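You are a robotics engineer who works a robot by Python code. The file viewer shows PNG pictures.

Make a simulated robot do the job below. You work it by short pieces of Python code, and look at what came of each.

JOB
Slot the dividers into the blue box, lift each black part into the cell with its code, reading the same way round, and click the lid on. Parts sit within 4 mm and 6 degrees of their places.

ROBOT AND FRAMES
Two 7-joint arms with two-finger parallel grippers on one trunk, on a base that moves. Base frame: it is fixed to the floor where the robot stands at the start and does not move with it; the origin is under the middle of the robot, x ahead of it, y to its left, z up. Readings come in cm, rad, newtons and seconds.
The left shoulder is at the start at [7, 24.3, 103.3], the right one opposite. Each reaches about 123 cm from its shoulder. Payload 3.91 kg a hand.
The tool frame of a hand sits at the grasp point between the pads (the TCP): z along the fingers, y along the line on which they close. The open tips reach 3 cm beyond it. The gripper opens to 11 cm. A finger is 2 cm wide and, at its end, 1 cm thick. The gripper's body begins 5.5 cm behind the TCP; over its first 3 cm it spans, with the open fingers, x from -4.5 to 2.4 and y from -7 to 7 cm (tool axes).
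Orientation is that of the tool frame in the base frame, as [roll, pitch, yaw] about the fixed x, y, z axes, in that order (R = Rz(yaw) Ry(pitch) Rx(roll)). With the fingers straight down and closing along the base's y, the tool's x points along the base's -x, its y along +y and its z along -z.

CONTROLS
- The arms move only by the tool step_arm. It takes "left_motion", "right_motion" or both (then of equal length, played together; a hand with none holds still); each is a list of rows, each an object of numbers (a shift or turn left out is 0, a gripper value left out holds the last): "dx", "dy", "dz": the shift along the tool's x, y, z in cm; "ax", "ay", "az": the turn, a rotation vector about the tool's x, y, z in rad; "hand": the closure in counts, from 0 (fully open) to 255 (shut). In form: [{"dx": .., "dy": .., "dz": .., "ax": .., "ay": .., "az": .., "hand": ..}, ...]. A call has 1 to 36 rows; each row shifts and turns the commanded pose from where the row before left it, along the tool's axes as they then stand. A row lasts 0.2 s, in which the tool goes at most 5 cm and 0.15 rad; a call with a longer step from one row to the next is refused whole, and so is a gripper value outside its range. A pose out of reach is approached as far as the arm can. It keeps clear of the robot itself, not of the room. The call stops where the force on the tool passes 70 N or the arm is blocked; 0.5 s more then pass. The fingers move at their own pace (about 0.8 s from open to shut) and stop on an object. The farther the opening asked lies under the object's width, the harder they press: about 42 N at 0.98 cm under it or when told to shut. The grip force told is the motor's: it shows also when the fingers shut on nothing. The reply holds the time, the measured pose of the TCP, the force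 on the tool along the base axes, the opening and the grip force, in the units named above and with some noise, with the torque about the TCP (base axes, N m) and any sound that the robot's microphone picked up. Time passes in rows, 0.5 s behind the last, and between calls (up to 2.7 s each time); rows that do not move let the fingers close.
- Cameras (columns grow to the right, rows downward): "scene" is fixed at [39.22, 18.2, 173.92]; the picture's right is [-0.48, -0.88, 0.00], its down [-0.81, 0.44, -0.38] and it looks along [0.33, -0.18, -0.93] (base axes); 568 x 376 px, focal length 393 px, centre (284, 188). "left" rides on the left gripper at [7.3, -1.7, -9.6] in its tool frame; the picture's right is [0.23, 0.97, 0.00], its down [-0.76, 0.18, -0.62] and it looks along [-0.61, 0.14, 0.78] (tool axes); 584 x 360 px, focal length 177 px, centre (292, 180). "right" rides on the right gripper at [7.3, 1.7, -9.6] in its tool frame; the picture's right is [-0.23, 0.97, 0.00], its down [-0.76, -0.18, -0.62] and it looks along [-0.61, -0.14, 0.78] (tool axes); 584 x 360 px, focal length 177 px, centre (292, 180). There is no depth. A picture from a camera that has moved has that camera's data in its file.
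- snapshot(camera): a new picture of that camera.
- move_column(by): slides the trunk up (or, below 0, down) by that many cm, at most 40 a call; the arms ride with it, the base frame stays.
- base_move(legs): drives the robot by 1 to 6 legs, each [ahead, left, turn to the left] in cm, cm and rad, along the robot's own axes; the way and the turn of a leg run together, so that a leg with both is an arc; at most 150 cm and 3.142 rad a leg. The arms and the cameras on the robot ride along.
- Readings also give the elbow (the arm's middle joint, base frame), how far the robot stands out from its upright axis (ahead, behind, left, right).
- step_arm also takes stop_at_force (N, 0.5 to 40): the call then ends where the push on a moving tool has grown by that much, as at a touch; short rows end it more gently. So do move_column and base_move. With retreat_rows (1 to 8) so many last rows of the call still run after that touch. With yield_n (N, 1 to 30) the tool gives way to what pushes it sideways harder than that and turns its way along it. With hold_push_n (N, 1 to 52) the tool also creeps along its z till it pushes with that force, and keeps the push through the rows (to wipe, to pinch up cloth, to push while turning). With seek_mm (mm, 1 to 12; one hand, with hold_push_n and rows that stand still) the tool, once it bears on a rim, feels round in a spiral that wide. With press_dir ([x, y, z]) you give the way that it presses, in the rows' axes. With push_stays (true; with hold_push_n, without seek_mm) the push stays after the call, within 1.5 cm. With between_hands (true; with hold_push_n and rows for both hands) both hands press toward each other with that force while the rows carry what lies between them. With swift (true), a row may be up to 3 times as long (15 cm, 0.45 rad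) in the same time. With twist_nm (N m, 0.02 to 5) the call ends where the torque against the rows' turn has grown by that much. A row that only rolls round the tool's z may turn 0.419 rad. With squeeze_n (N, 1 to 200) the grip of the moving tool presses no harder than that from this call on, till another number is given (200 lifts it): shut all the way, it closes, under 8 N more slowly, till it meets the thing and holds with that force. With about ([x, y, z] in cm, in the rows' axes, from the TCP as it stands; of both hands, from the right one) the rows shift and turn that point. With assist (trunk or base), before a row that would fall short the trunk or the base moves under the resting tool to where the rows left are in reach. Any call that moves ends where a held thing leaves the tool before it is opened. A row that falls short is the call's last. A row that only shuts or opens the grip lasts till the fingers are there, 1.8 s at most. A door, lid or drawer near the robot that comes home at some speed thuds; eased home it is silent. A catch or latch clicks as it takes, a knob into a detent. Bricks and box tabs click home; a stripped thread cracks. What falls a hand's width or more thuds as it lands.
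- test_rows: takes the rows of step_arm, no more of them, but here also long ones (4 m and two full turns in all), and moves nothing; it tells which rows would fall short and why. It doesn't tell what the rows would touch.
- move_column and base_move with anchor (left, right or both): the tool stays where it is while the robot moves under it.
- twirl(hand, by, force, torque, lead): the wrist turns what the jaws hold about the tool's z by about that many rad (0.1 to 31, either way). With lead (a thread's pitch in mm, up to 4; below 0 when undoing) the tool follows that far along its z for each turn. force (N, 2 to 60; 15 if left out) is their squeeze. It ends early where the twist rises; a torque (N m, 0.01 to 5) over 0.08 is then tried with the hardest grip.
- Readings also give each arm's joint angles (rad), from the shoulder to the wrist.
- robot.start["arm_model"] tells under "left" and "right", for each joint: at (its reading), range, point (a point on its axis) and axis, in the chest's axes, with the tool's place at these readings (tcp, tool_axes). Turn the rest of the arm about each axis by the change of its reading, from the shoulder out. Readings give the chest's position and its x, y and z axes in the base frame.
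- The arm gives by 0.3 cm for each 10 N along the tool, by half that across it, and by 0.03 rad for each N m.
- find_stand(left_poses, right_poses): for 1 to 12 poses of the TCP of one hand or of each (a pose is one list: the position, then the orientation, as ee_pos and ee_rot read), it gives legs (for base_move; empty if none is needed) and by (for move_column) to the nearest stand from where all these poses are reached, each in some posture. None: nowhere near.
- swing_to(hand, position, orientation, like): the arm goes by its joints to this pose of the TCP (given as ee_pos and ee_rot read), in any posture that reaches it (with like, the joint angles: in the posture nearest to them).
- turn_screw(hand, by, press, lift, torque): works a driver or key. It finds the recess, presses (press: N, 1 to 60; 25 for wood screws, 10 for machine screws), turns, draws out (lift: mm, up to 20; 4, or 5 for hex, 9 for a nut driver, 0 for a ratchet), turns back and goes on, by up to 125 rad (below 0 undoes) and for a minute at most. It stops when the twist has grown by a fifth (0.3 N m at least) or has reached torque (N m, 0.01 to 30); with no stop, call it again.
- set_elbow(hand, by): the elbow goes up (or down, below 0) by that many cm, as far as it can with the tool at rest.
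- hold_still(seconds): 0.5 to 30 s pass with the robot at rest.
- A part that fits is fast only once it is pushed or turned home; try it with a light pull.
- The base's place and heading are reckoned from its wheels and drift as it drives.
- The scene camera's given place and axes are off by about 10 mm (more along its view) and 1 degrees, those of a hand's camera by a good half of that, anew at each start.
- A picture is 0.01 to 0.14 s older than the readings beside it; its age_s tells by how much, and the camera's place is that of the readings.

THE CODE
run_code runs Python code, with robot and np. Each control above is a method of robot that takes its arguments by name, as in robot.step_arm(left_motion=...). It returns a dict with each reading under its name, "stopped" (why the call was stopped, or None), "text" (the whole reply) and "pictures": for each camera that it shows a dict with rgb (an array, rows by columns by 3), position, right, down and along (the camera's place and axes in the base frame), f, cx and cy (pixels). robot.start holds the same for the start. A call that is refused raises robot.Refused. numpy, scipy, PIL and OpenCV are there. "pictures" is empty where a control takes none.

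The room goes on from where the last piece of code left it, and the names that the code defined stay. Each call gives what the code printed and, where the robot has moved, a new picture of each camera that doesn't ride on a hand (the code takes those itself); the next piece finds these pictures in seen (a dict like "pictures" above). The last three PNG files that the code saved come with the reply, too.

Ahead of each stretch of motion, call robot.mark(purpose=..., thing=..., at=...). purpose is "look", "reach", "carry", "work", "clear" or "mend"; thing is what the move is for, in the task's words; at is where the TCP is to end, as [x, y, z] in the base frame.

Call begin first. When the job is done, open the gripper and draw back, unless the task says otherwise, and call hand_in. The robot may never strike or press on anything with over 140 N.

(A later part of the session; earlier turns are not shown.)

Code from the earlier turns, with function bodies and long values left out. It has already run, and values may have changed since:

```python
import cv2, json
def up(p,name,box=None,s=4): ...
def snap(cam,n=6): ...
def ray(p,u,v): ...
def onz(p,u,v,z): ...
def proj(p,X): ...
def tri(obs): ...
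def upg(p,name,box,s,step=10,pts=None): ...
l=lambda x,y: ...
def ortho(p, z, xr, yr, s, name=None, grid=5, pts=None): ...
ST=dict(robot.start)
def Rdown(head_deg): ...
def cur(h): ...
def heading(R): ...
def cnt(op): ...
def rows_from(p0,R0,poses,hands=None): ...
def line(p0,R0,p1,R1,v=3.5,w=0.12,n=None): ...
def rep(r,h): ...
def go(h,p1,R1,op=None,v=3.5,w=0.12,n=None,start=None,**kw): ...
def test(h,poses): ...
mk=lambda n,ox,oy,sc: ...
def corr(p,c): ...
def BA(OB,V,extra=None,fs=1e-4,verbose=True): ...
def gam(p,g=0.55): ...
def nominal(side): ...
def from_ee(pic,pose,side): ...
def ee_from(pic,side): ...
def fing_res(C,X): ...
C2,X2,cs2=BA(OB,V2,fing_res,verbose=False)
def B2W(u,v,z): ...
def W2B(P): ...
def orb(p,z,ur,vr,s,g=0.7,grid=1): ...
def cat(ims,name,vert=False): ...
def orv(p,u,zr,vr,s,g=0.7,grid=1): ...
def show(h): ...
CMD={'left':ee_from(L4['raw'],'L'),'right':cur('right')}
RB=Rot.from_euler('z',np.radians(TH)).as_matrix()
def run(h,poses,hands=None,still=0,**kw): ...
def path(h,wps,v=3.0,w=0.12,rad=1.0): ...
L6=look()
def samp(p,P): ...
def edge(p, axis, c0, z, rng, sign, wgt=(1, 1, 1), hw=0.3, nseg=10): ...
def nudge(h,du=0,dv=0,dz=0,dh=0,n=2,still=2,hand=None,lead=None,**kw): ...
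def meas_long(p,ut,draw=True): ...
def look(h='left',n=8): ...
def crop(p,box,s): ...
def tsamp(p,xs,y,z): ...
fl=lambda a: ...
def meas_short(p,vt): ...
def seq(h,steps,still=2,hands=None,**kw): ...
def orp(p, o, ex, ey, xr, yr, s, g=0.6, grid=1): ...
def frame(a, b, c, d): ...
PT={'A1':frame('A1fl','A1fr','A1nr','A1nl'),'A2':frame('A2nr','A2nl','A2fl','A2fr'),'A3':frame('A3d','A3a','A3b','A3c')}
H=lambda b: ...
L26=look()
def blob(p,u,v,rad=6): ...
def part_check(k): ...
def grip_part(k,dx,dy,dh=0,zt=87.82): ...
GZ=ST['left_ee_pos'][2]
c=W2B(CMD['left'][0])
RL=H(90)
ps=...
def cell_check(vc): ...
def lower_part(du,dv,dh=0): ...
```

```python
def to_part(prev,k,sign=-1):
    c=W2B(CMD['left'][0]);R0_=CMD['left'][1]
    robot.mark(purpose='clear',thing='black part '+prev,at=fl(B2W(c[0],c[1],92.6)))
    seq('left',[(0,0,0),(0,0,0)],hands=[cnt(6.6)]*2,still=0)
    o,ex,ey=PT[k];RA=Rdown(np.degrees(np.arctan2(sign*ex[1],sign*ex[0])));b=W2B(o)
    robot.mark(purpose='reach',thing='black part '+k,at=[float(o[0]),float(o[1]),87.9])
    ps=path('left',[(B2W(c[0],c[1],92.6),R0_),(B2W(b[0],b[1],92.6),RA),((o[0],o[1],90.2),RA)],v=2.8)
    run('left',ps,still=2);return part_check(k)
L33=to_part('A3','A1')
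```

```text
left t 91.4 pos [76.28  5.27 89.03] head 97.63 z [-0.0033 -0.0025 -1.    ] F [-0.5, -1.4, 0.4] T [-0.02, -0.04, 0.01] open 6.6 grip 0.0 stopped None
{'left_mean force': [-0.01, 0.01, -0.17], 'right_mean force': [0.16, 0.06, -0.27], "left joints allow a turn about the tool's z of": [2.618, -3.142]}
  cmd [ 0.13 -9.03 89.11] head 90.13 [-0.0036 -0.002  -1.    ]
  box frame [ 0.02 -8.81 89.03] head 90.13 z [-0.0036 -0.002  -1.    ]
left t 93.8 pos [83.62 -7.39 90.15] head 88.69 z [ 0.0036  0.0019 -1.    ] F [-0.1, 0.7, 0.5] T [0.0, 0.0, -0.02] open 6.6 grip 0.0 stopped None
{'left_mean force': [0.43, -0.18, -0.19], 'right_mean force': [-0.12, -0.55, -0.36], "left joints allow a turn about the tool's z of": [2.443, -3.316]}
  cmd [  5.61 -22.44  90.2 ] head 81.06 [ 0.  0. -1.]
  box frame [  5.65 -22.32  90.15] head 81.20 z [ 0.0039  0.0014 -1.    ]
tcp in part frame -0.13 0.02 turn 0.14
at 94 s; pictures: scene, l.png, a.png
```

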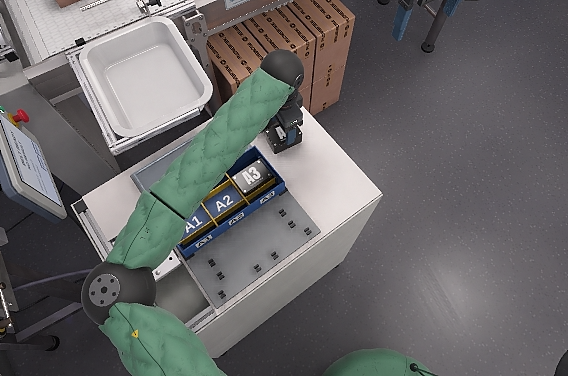

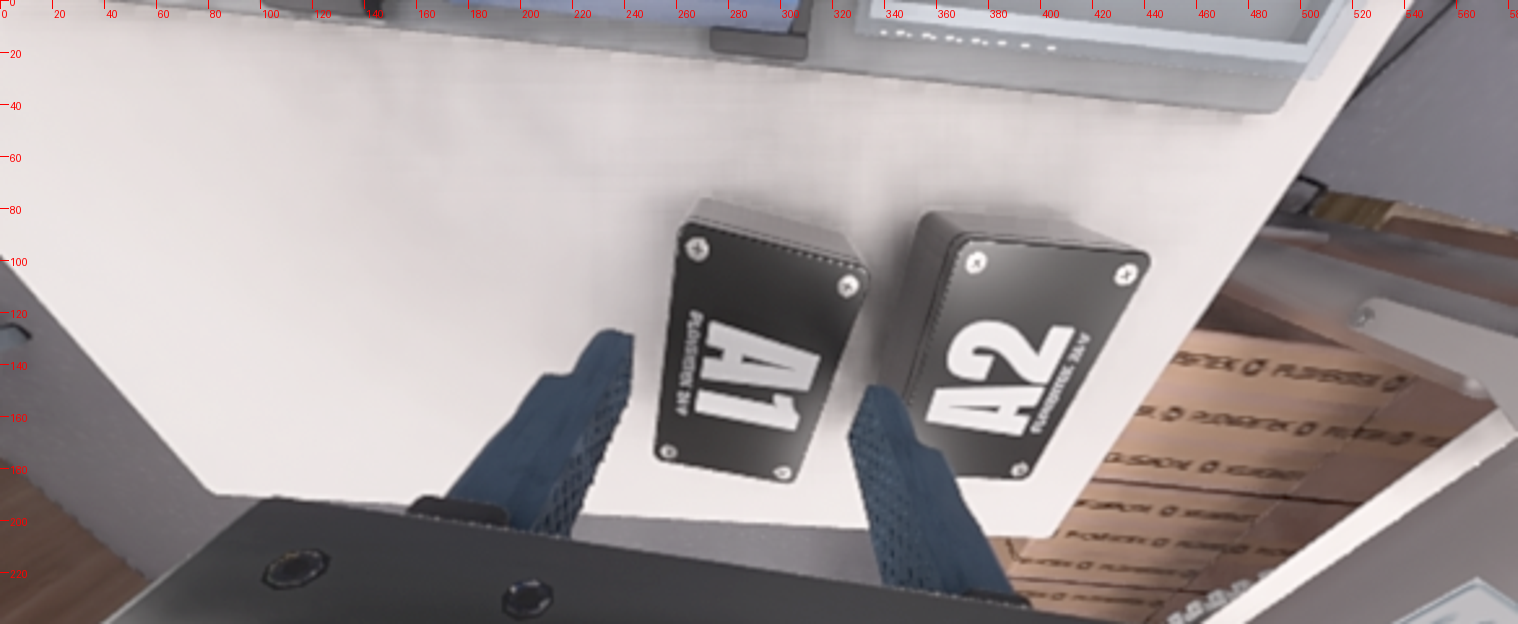

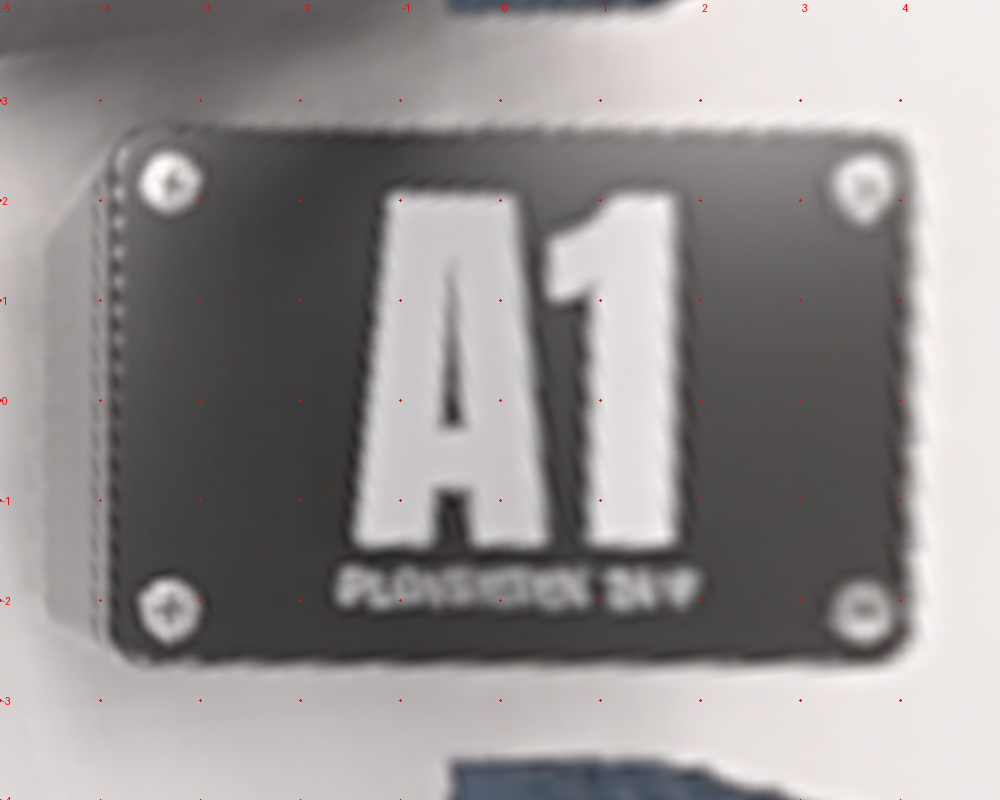

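```python
def screws_ok(L,k,cx,cy):
    o,ex,ey=PT[k];P=np.array([[o+ex*(cx+a)+ey*(cy+b) for a,b in ((3.47,2.13),(-3.47,2.13),(3.47,-2.13),(-3.47,-2.13),(2.6,2.13),(-2.6,2.13),(2.6,-2.13),(-2.6,-2.13))]])
    I=samp(dict(L,rgb=cv2.blur(L['rgb'],(3,3))),P)[0].mean(1);print(I.round());return (I[:4]-I[4:]>20).sum()>=3
L34=grip_part('A1',0.28,0,-0.3,zt=87.88)
assert screws_ok(L34,'A1',0.15,0)
r=seq('left',[(0,0,0)]*3,hands=[255]*3,still=1)
assert 5.2<ST['left_opening']<5.55
GZ=ST['left_ee_pos'][2]
robot.mark(purpose='carry',thing='black part A1',at=fl(B2W(0,8.75,89)))
c=W2B(CMD['left'][0])
ps=path('left',[(B2W(c[0],c[1],92.8),CMD['left'][1]),(B2W(c[0]-.4,c[1]+2,95),CMD['left'][1]),(B2W(0,8.75,95),RL),(B2W(0,8.75,92.8),RL)],v=3.0,rad=0.8)
r=run('left',ps,still=3)
L35=cell_check(8.75)
```

```text
left t 94.8 pos [83.6  -7.55 87.9 ] head 88.12 z [ 0.0046  0.0008 -1.    ] F [0.2, -1.0, 0.7] T [-0.01, 0.02, 0.02] open 6.6 grip 0.1 stopped None
{"left joints allow a turn about the tool's z of": [2.443, -3.491]}
  cmd [  5.57 -22.72  87.93] head 80.76 [ 0.  0. -1.]
  box frame [  5.61 -22.47  87.9 ] head 80.62 z [ 0.0047  0.0002 -1.    ]
tcp in part frame 0.03 0.0 turn -0.43
[188. 130. 109.  83.  86.  26.  34.  20.]
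left t 96.2 pos [83.67 -7.5  87.82] head 88.18 z [ 0.0008  0.005  -1.    ] F [0.0, -0.4, 0.0] T [0.01, -0.02, 0.01] open 5.41 grip 42.0 stopped None
{'left_mean force': [-0.18, -0.08, 0.1], 'right_mean force': [0.26, 0.08, -0.12], "left joints allow a turn about the tool's z of": [2.443, -3.491]}
  cmd [  5.57 -22.72  87.93] head 80.76 [ 0.  0. -1.]
  box frame [  5.68 -22.43  87.82] head 80.68 z [ 0.0014  0.0048 -1.    ]
left t 100.5 pos [73.84 22.77 92.94] head 97.63 z [ 0.0026  0.0003 -1.    ] F [-0.2, -0.6, -0.9] T [0.02, 0.05, 0.01] open 5.41 grip 41.9 stopped None
{'left_mean force': [0.19, -0.05, -0.9], 'right_mean force': [0.04, -0.13, 0.07], "left joints allow a turn about the tool's z of": [2.443, -3.316]}
  cmd [ 0.    8.75 92.8 ] head 90.00 [ 0.  0. -1.]
  box frame [-0.11  8.86 92.94] head 90.13 z [ 0.0026  0.     -1.    ]
at 101 s; pictures: scene, l.png, a.png
```

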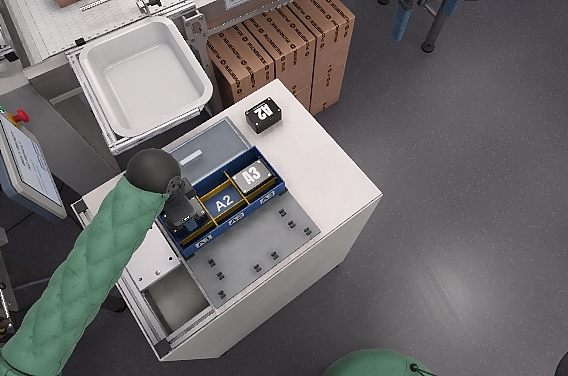

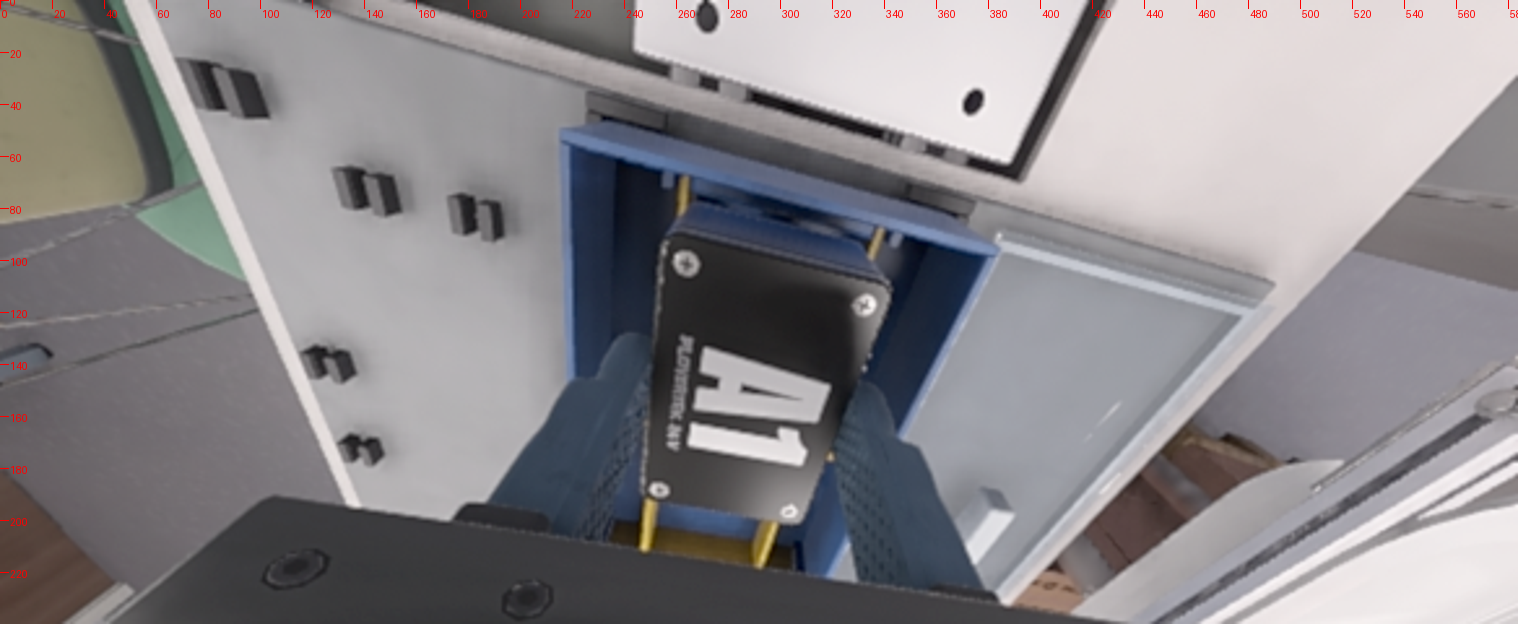

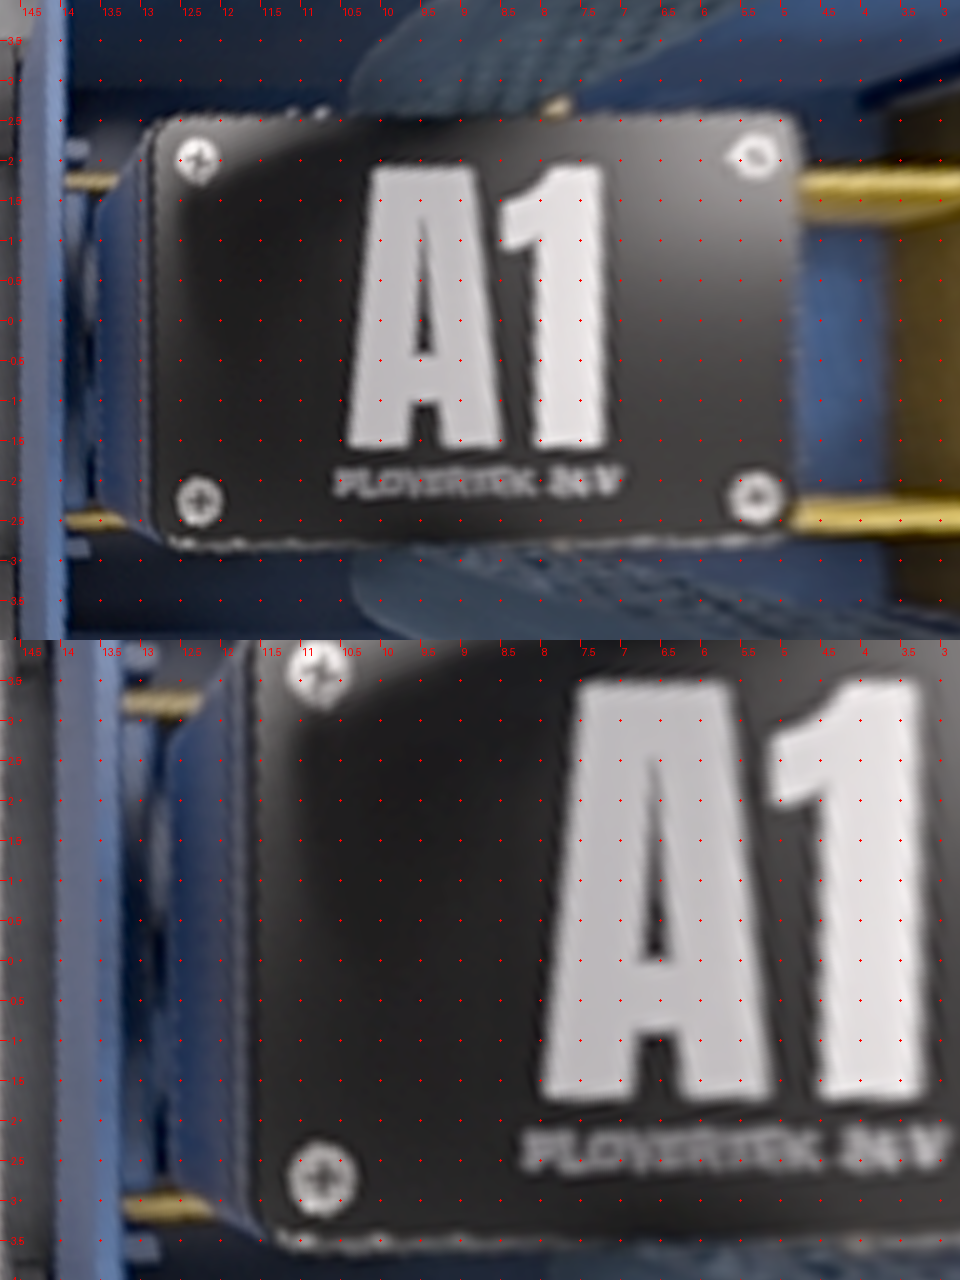

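```python
print(edge(L35,'v',13.6,87.72,(-5,-3.8),1),edge(L35,'v',13.6,87.72,(3.8,5),1))
r=lower_part(0.17,-0.18)
L36=cell_check(8.75);print(GZ)
```

```text
(np.float64(13.371), np.float64(-1.64), np.float64(0.011)) (np.float64(13.589), np.float64(-1.27), np.float64(0.006))
left t 103.7 pos [73.95 22.73 88.99] head 97.63 z [ 0.0026  0.0003 -1.    ] F [0.7, 0.1, -0.9] T [-0.01, 0.03, 0.02] open 5.41 grip 42.1 stopped stopped in row 13 (left hand): the force on the tool changed by as much as was asked; the commanded pose now lies on the row's line, as far along as the tool got
{"left joints allow a turn about the tool's z of": [2.443, -3.316], 'stopped in row 13 (left hand)': "the force on the tool changed by as much as was asked; the commanded pose now lies on the row's line, as far along as the tool got"}
  cmd [-0.01  8.81 88.99] head 90.13 [ 0.0026  0.     -1.    ]
  box frame [-0.01  8.81 88.99] head 90.13 z [ 0.0026  0.     -1.    ]
87.82
at 104 s; pictures: scene, l.png, a.png
```

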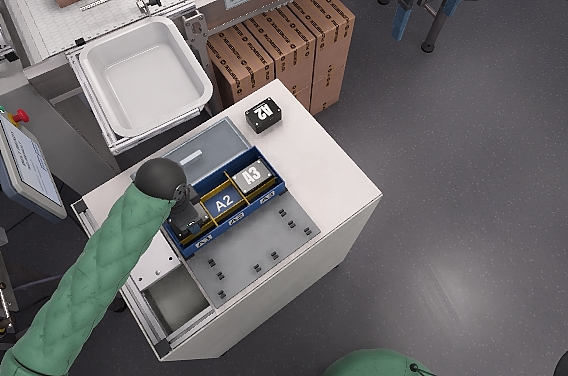

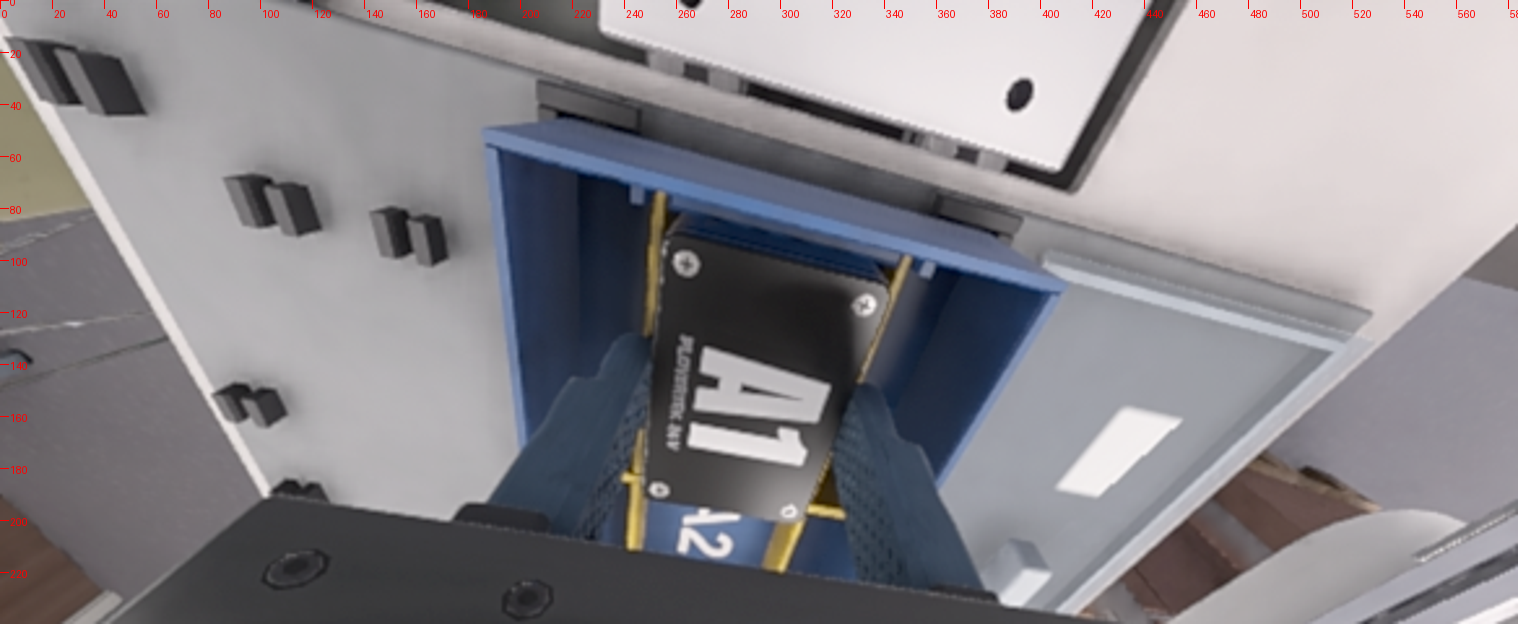

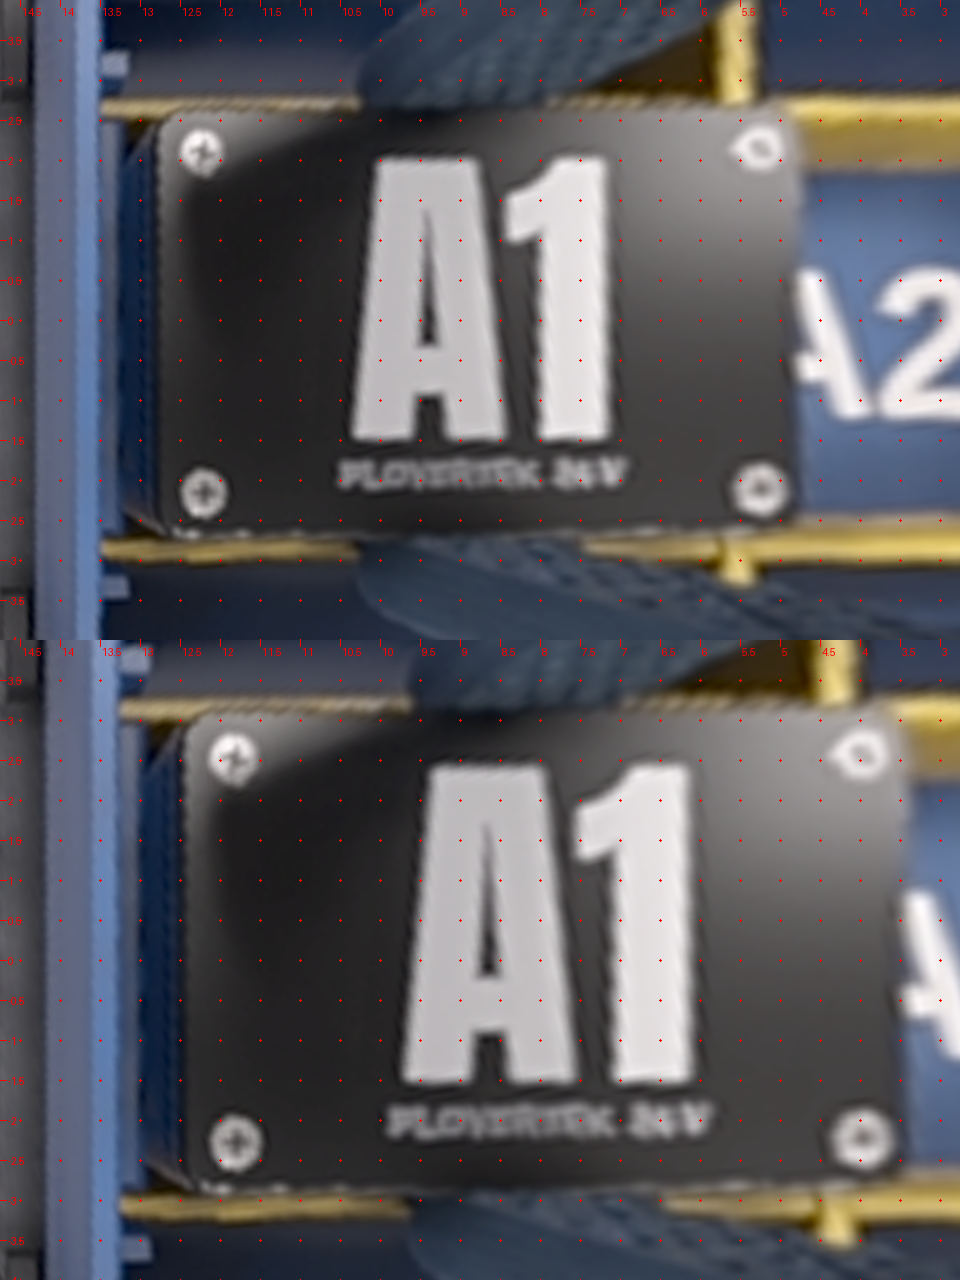

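```python
L37=to_part('A1','A2',sign=1)
```

```text
left t 104.5 pos [73.95 22.74 88.97] head 97.63 z [ 0.0026  0.0003 -1.    ] F [-0.5, 0.0, 0.2] T [-0.01, 0.02, 0.01] open 6.57 grip 0.0 stopped None
{'left_mean force': [0.27, -0.01, -0.05], 'right_mean force': [-0.34, 0.31, 0.4], "left joints allow a turn about the tool's z of": [2.443, -3.316]}
  cmd [-0.01  8.81 88.99] head 90.13 [ 0.0026  0.     -1.    ]
  box frame [-0.01  8.82 88.97] head 90.13 z [ 0.0026  0.     -1.    ]
left t 108.9 pos [91.51 -6.14 90.16] head 97.52 z [ 0.0026  0.0003 -1.    ] F [0.5, 0.9, -0.2] T [0.0, 0.0, -0.03] open 6.57 grip 0.1 stopped None
{'left_mean force': [-0.21, 0.05, -0.58], 'right_mean force': [-0.15, 0.42, -0.02], "left joints allow a turn about the tool's z of": [2.443, -3.491]}
  cmd [ 13.71 -21.94  90.2 ] head 90.07 [ 0.  0. -1.]
  box frame [ 13.63 -22.11  90.16] head 90.02 z [ 0.0026  0.     -1.    ]
tcp in part frame -0.17 0.07 turn -0.05
at 109 s; pictures: scene, l.png, a.png
```

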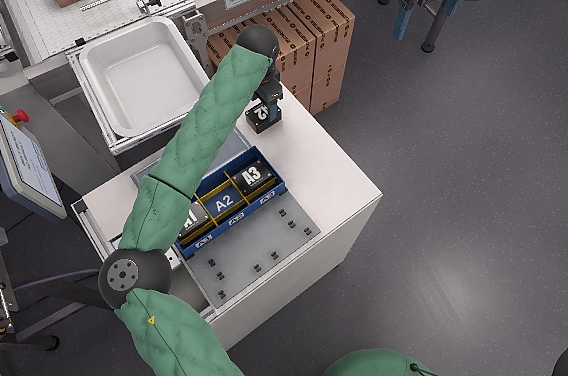

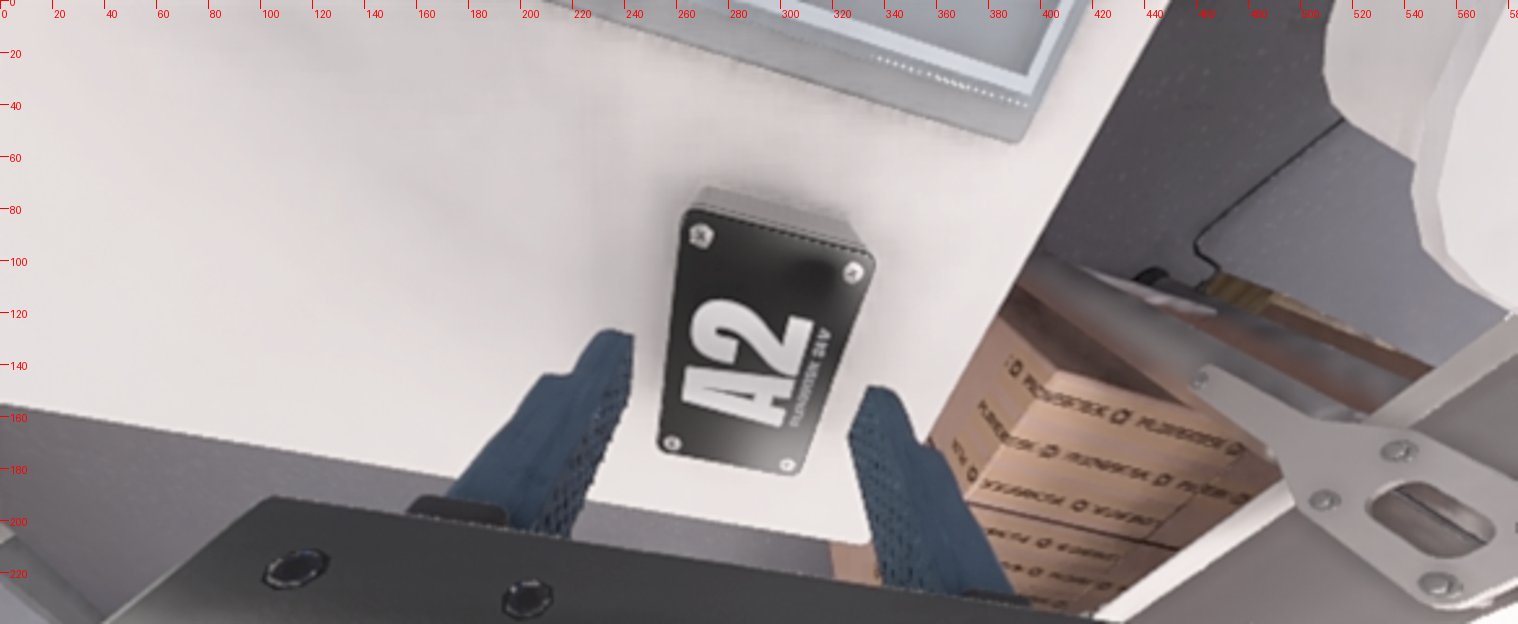

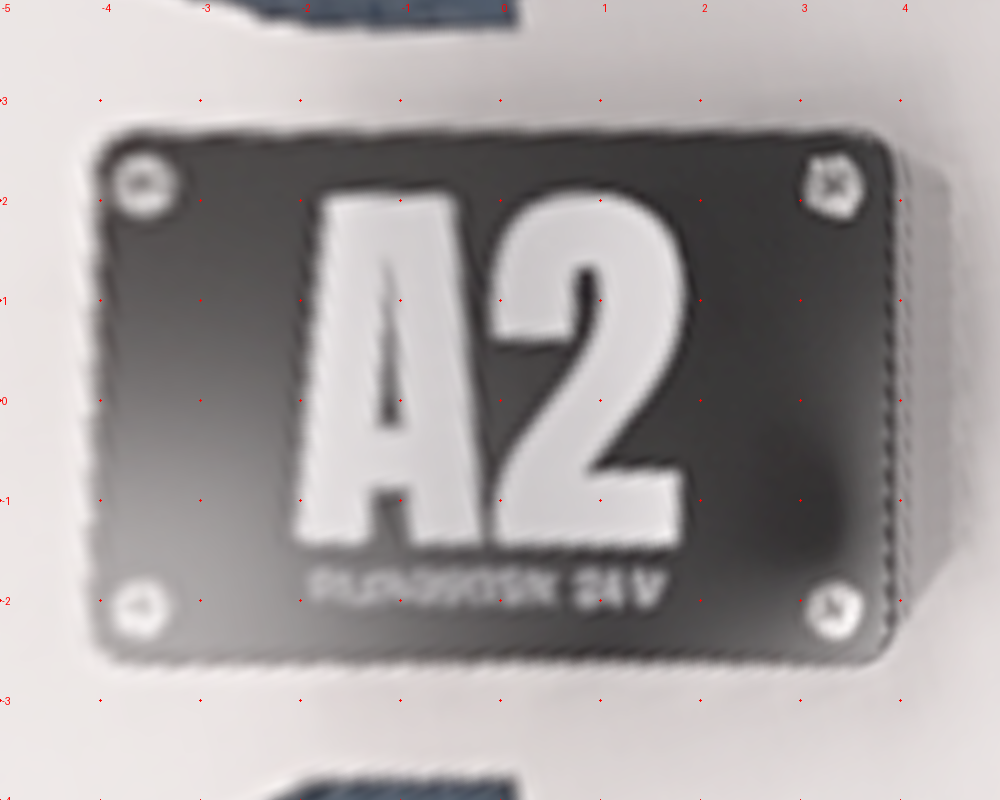

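```python
L38=grip_part('A2',0.05,-0.05,0,zt=87.88)
assert screws_ok(L38,'A2',-0.1,0)
r=seq('left',[(0,0,0)]*3,hands=[255]*3,still=1)
assert 5.2<ST['left_opening']<5.55
GZ=ST['left_ee_pos'][2]
robot.mark(purpose='carry',thing='black part A2',at=fl(B2W(0,0,89)))
c=W2B(CMD['left'][0]);RR=H(270)
ps=path('left',[(B2W(c[0],c[1],90),CMD['left'][1]),(B2W(11,-17.7,95),H(128)),(B2W(5.5,-8.9,95),H(199)),(B2W(0,-0.1,95),RR),(B2W(0,-0.1,93.4),RR)],v=2.8,w=0.135,rad=0.8)
print(len(ps),robot.test_rows(left_motion=rows_from(*CMD['left'],ps))['text'])
r=run('left',ps,still=min(3,36-len(ps)))
print(r['left_joint angles'])
L39=cell_check(0)
```

```text
left t 109.9 pos [91.57 -5.95 87.81] head 97.52 z [ 0.0026  0.0003 -1.    ] F [0.7, -0.2, -0.7] T [0.02, 0.01, 0.01] open 6.57 grip 0.1 stopped None
{"left joints allow a turn about the tool's z of": [2.443, -3.491]}
  cmd [ 13.76 -21.89  87.92] head 90.07 [ 0.  0. -1.]
  box frame [ 13.72 -21.93  87.81] head 90.02 z [ 0.0026  0.     -1.    ]
tcp in part frame 0.01 -0.01 turn -0.05
[ 67. 122. 125. 195.  16.  34.  23. 143.]
left t 111.1 pos [91.6  -6.   87.83] head 97.46 z [ 0.0002  0.0031 -1.    ] F [0.3, 0.8, 0.5] T [0.0, -0.01, -0.02] open 5.41 grip 41.7 stopped None
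{'left_mean force': [-0.11, -0.26, 0.09], 'right_mean force': [0.03, -0.16, -0.02], "left joints allow a turn about the tool's z of": [2.443, -3.491]}
  cmd [ 13.76 -21.89  87.92] head 90.07 [ 0.  0. -1.]
  box frame [ 13.74 -21.98  87.83] head 89.96 z [ 0.0006  0.003  -1.    ]
30 every row is in reach
left t 117.8 pos [75.27 13.87 93.39] head -82.68 z [-0.0046 -0.0006 -1.    ] F [0.1, -0.2, -1.0] T [0.04, 0.01, -0.01] open 5.41 grip 41.7 stopped None
{'left_mean force': [-0.05, -0.05, -0.87], 'right_mean force': [0.13, -0.13, -0.02], "left joints allow a turn about the tool's z of": [5.76, -0.175]}
  cmd [ 0.  -0.1 93.4] head -90.00 [ 0.  0. -1.]
  box frame [ 0.14 -0.15 93.39] head -90.18 z [-0.0046  0.     -1.    ]
[1.655, 0.723, -1.485, 1.847, 1.663, -1.686, 2.833]
at 118 s; pictures: scene, l.png, a.png
```

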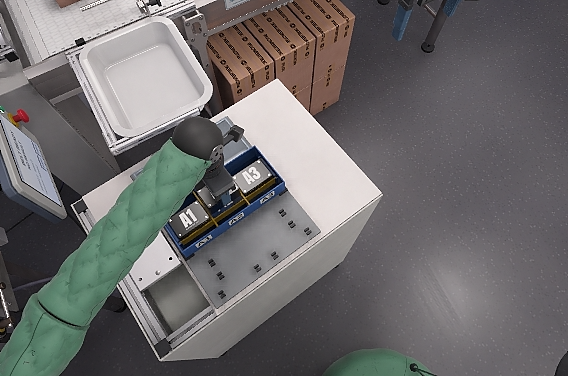

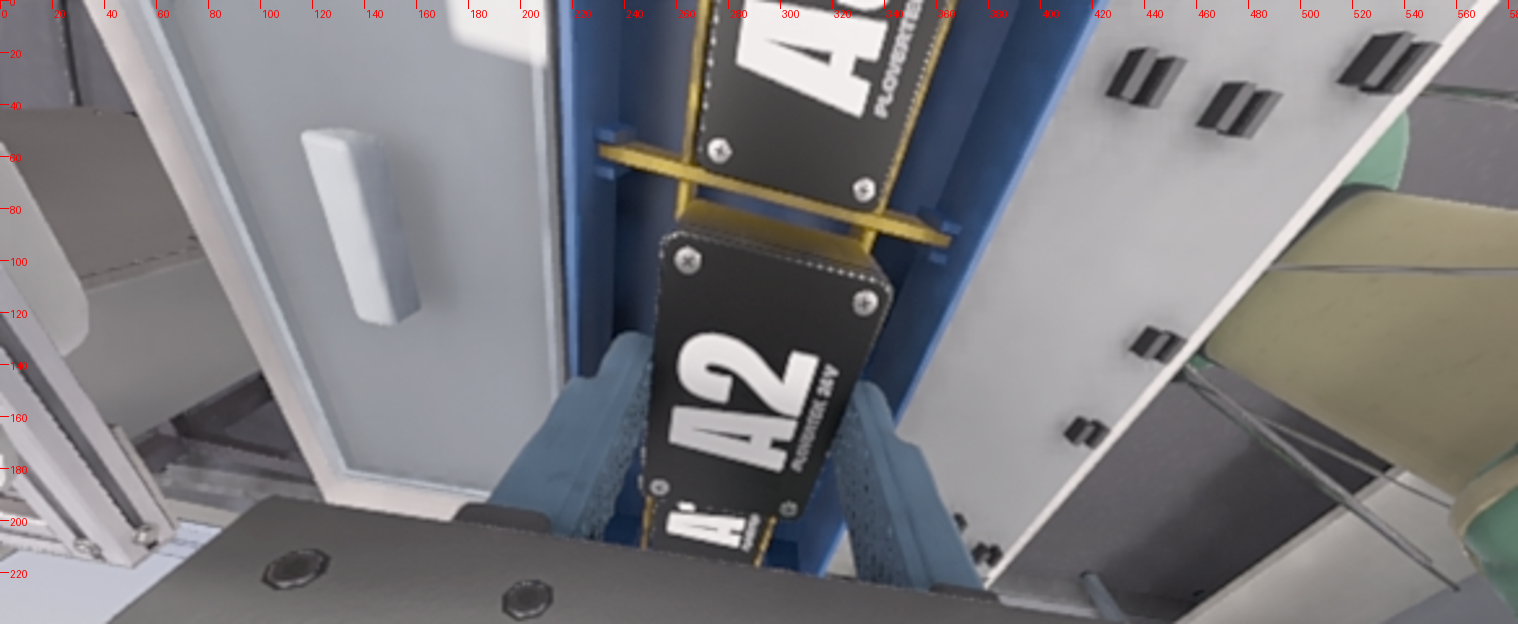

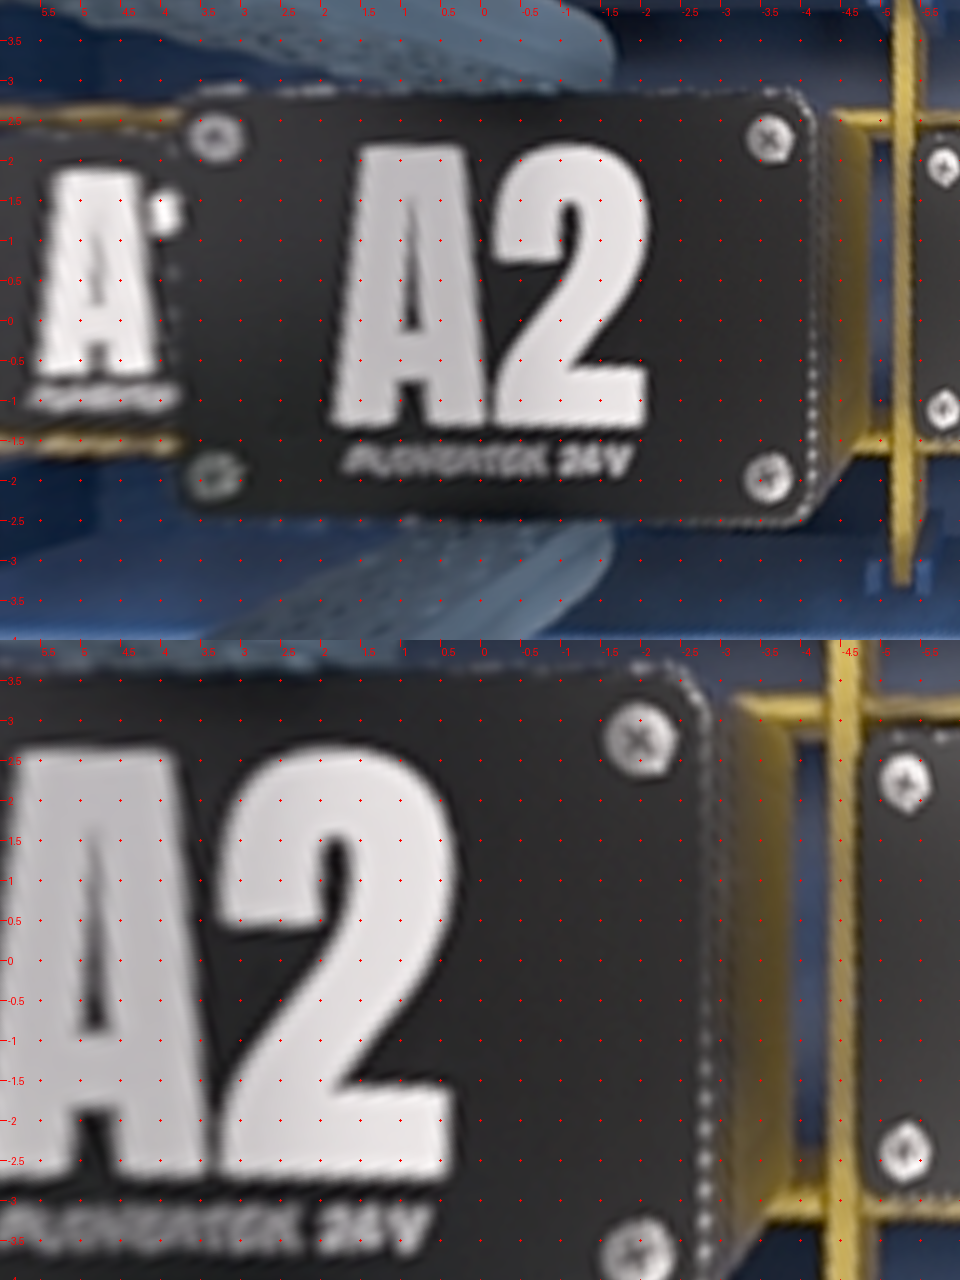

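```python
r=lower_part(-0.13,0.02)
L40=cell_check(0);print(GZ)
```

```text
left t 121.9 pos [75.12 13.81 89.1 ] head -82.68 z [-0.0023 -0.0023 -1.    ] F [0.4, -0.3, 1.7] T [-0.13, -0.07, -0.02] open 5.41 grip 41.7 stopped stopped in row 18 (left hand): the force on the tool changed by as much as was asked; the commanded pose now lies on the row's line, as far along as the tool got
{"left joints allow a turn about the tool's z of": [5.76, -0.175], 'stopped in row 18 (left hand)': "the force on the tool changed by as much as was asked; the commanded pose now lies on the row's line, as far along as the tool got"}
  cmd [-0.01 -0.19 89.1 ] head -90.18 [-0.0026 -0.002  -1.    ]
  box frame [-0.01 -0.19 89.1 ] head -90.18 z [-0.0026 -0.002  -1.    ]
87.83
at 122 s; pictures: scene, l.png, a.png
```

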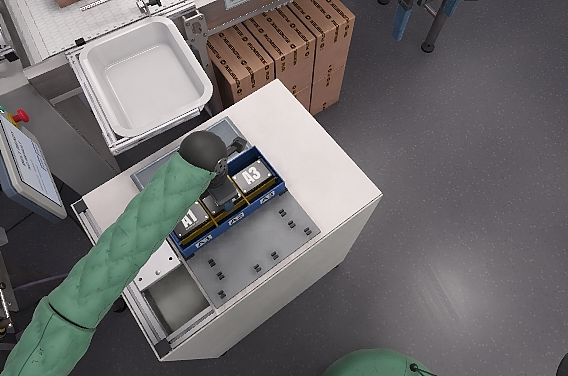

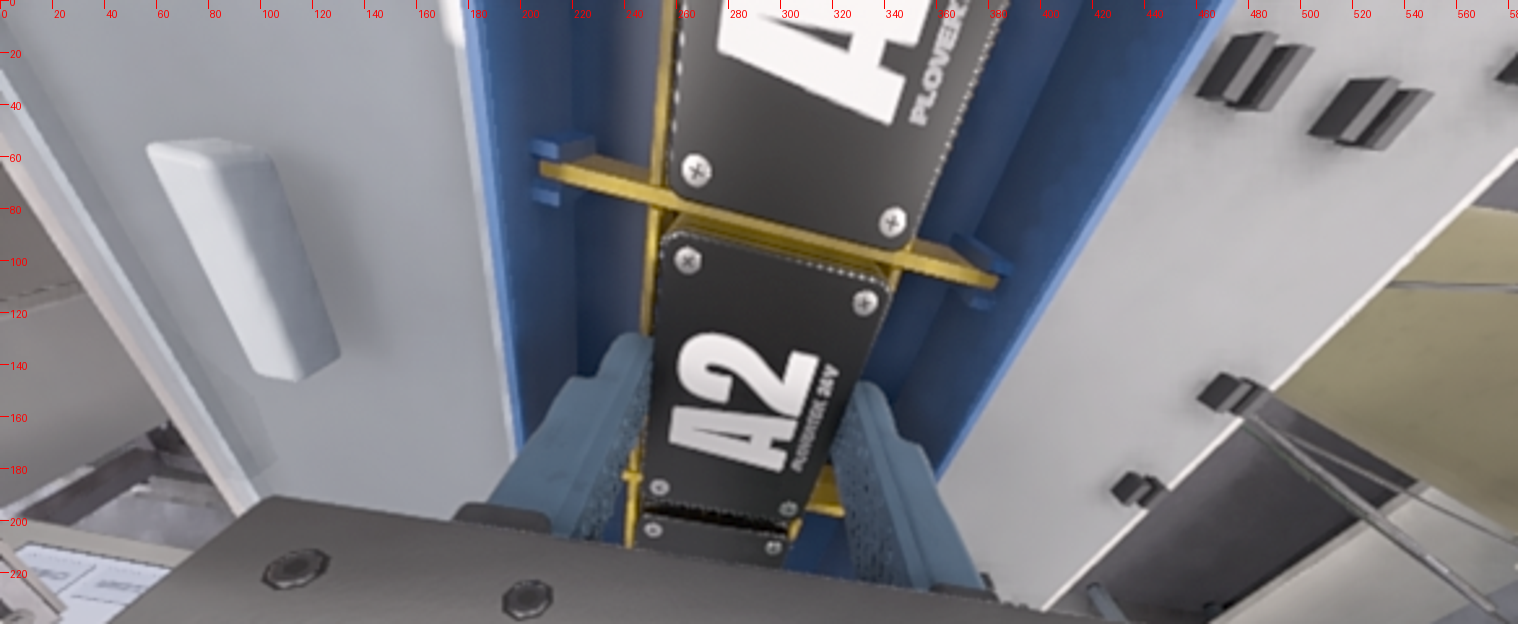

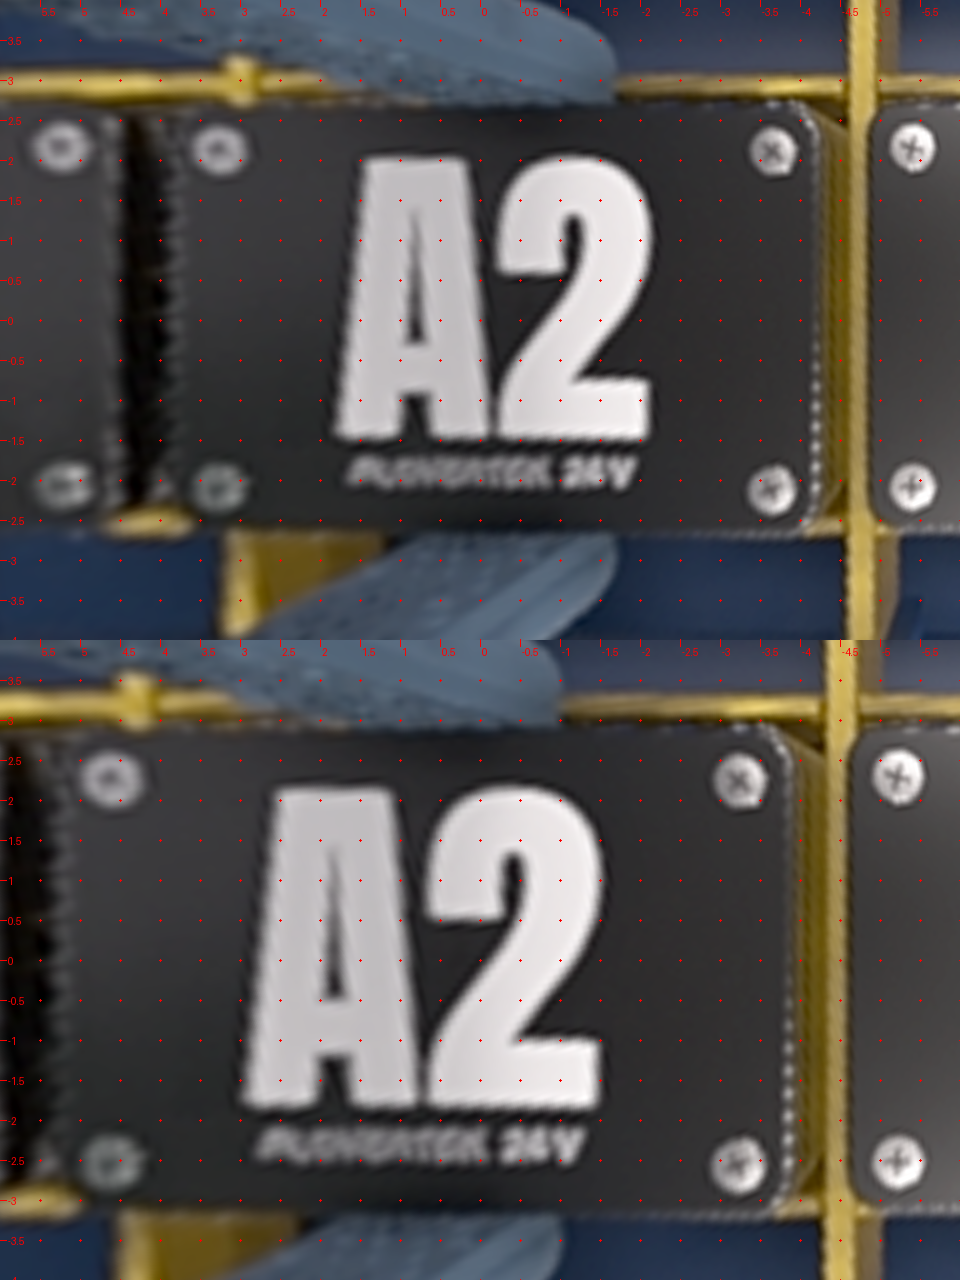

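```python
cat([orb(p,83.6,(6,22),(-15.5,15.5),40,g=1.0) for p in (cs2['L0'],cs2['S0'])],'a.png',True)
cat([orb(p,83.6,(6,22),(-15.5,15.5),40,g=1.0) for p in (L6,L35)],'b.png',True)
cat([crop(L35,(360,70,510,150),10),crop(L33,(400,0,550,50),10),crop(L26,(420,120,570,210),10)],'c.png',True)
```

```text
at 122 s; pictures: a.png, b.png
```

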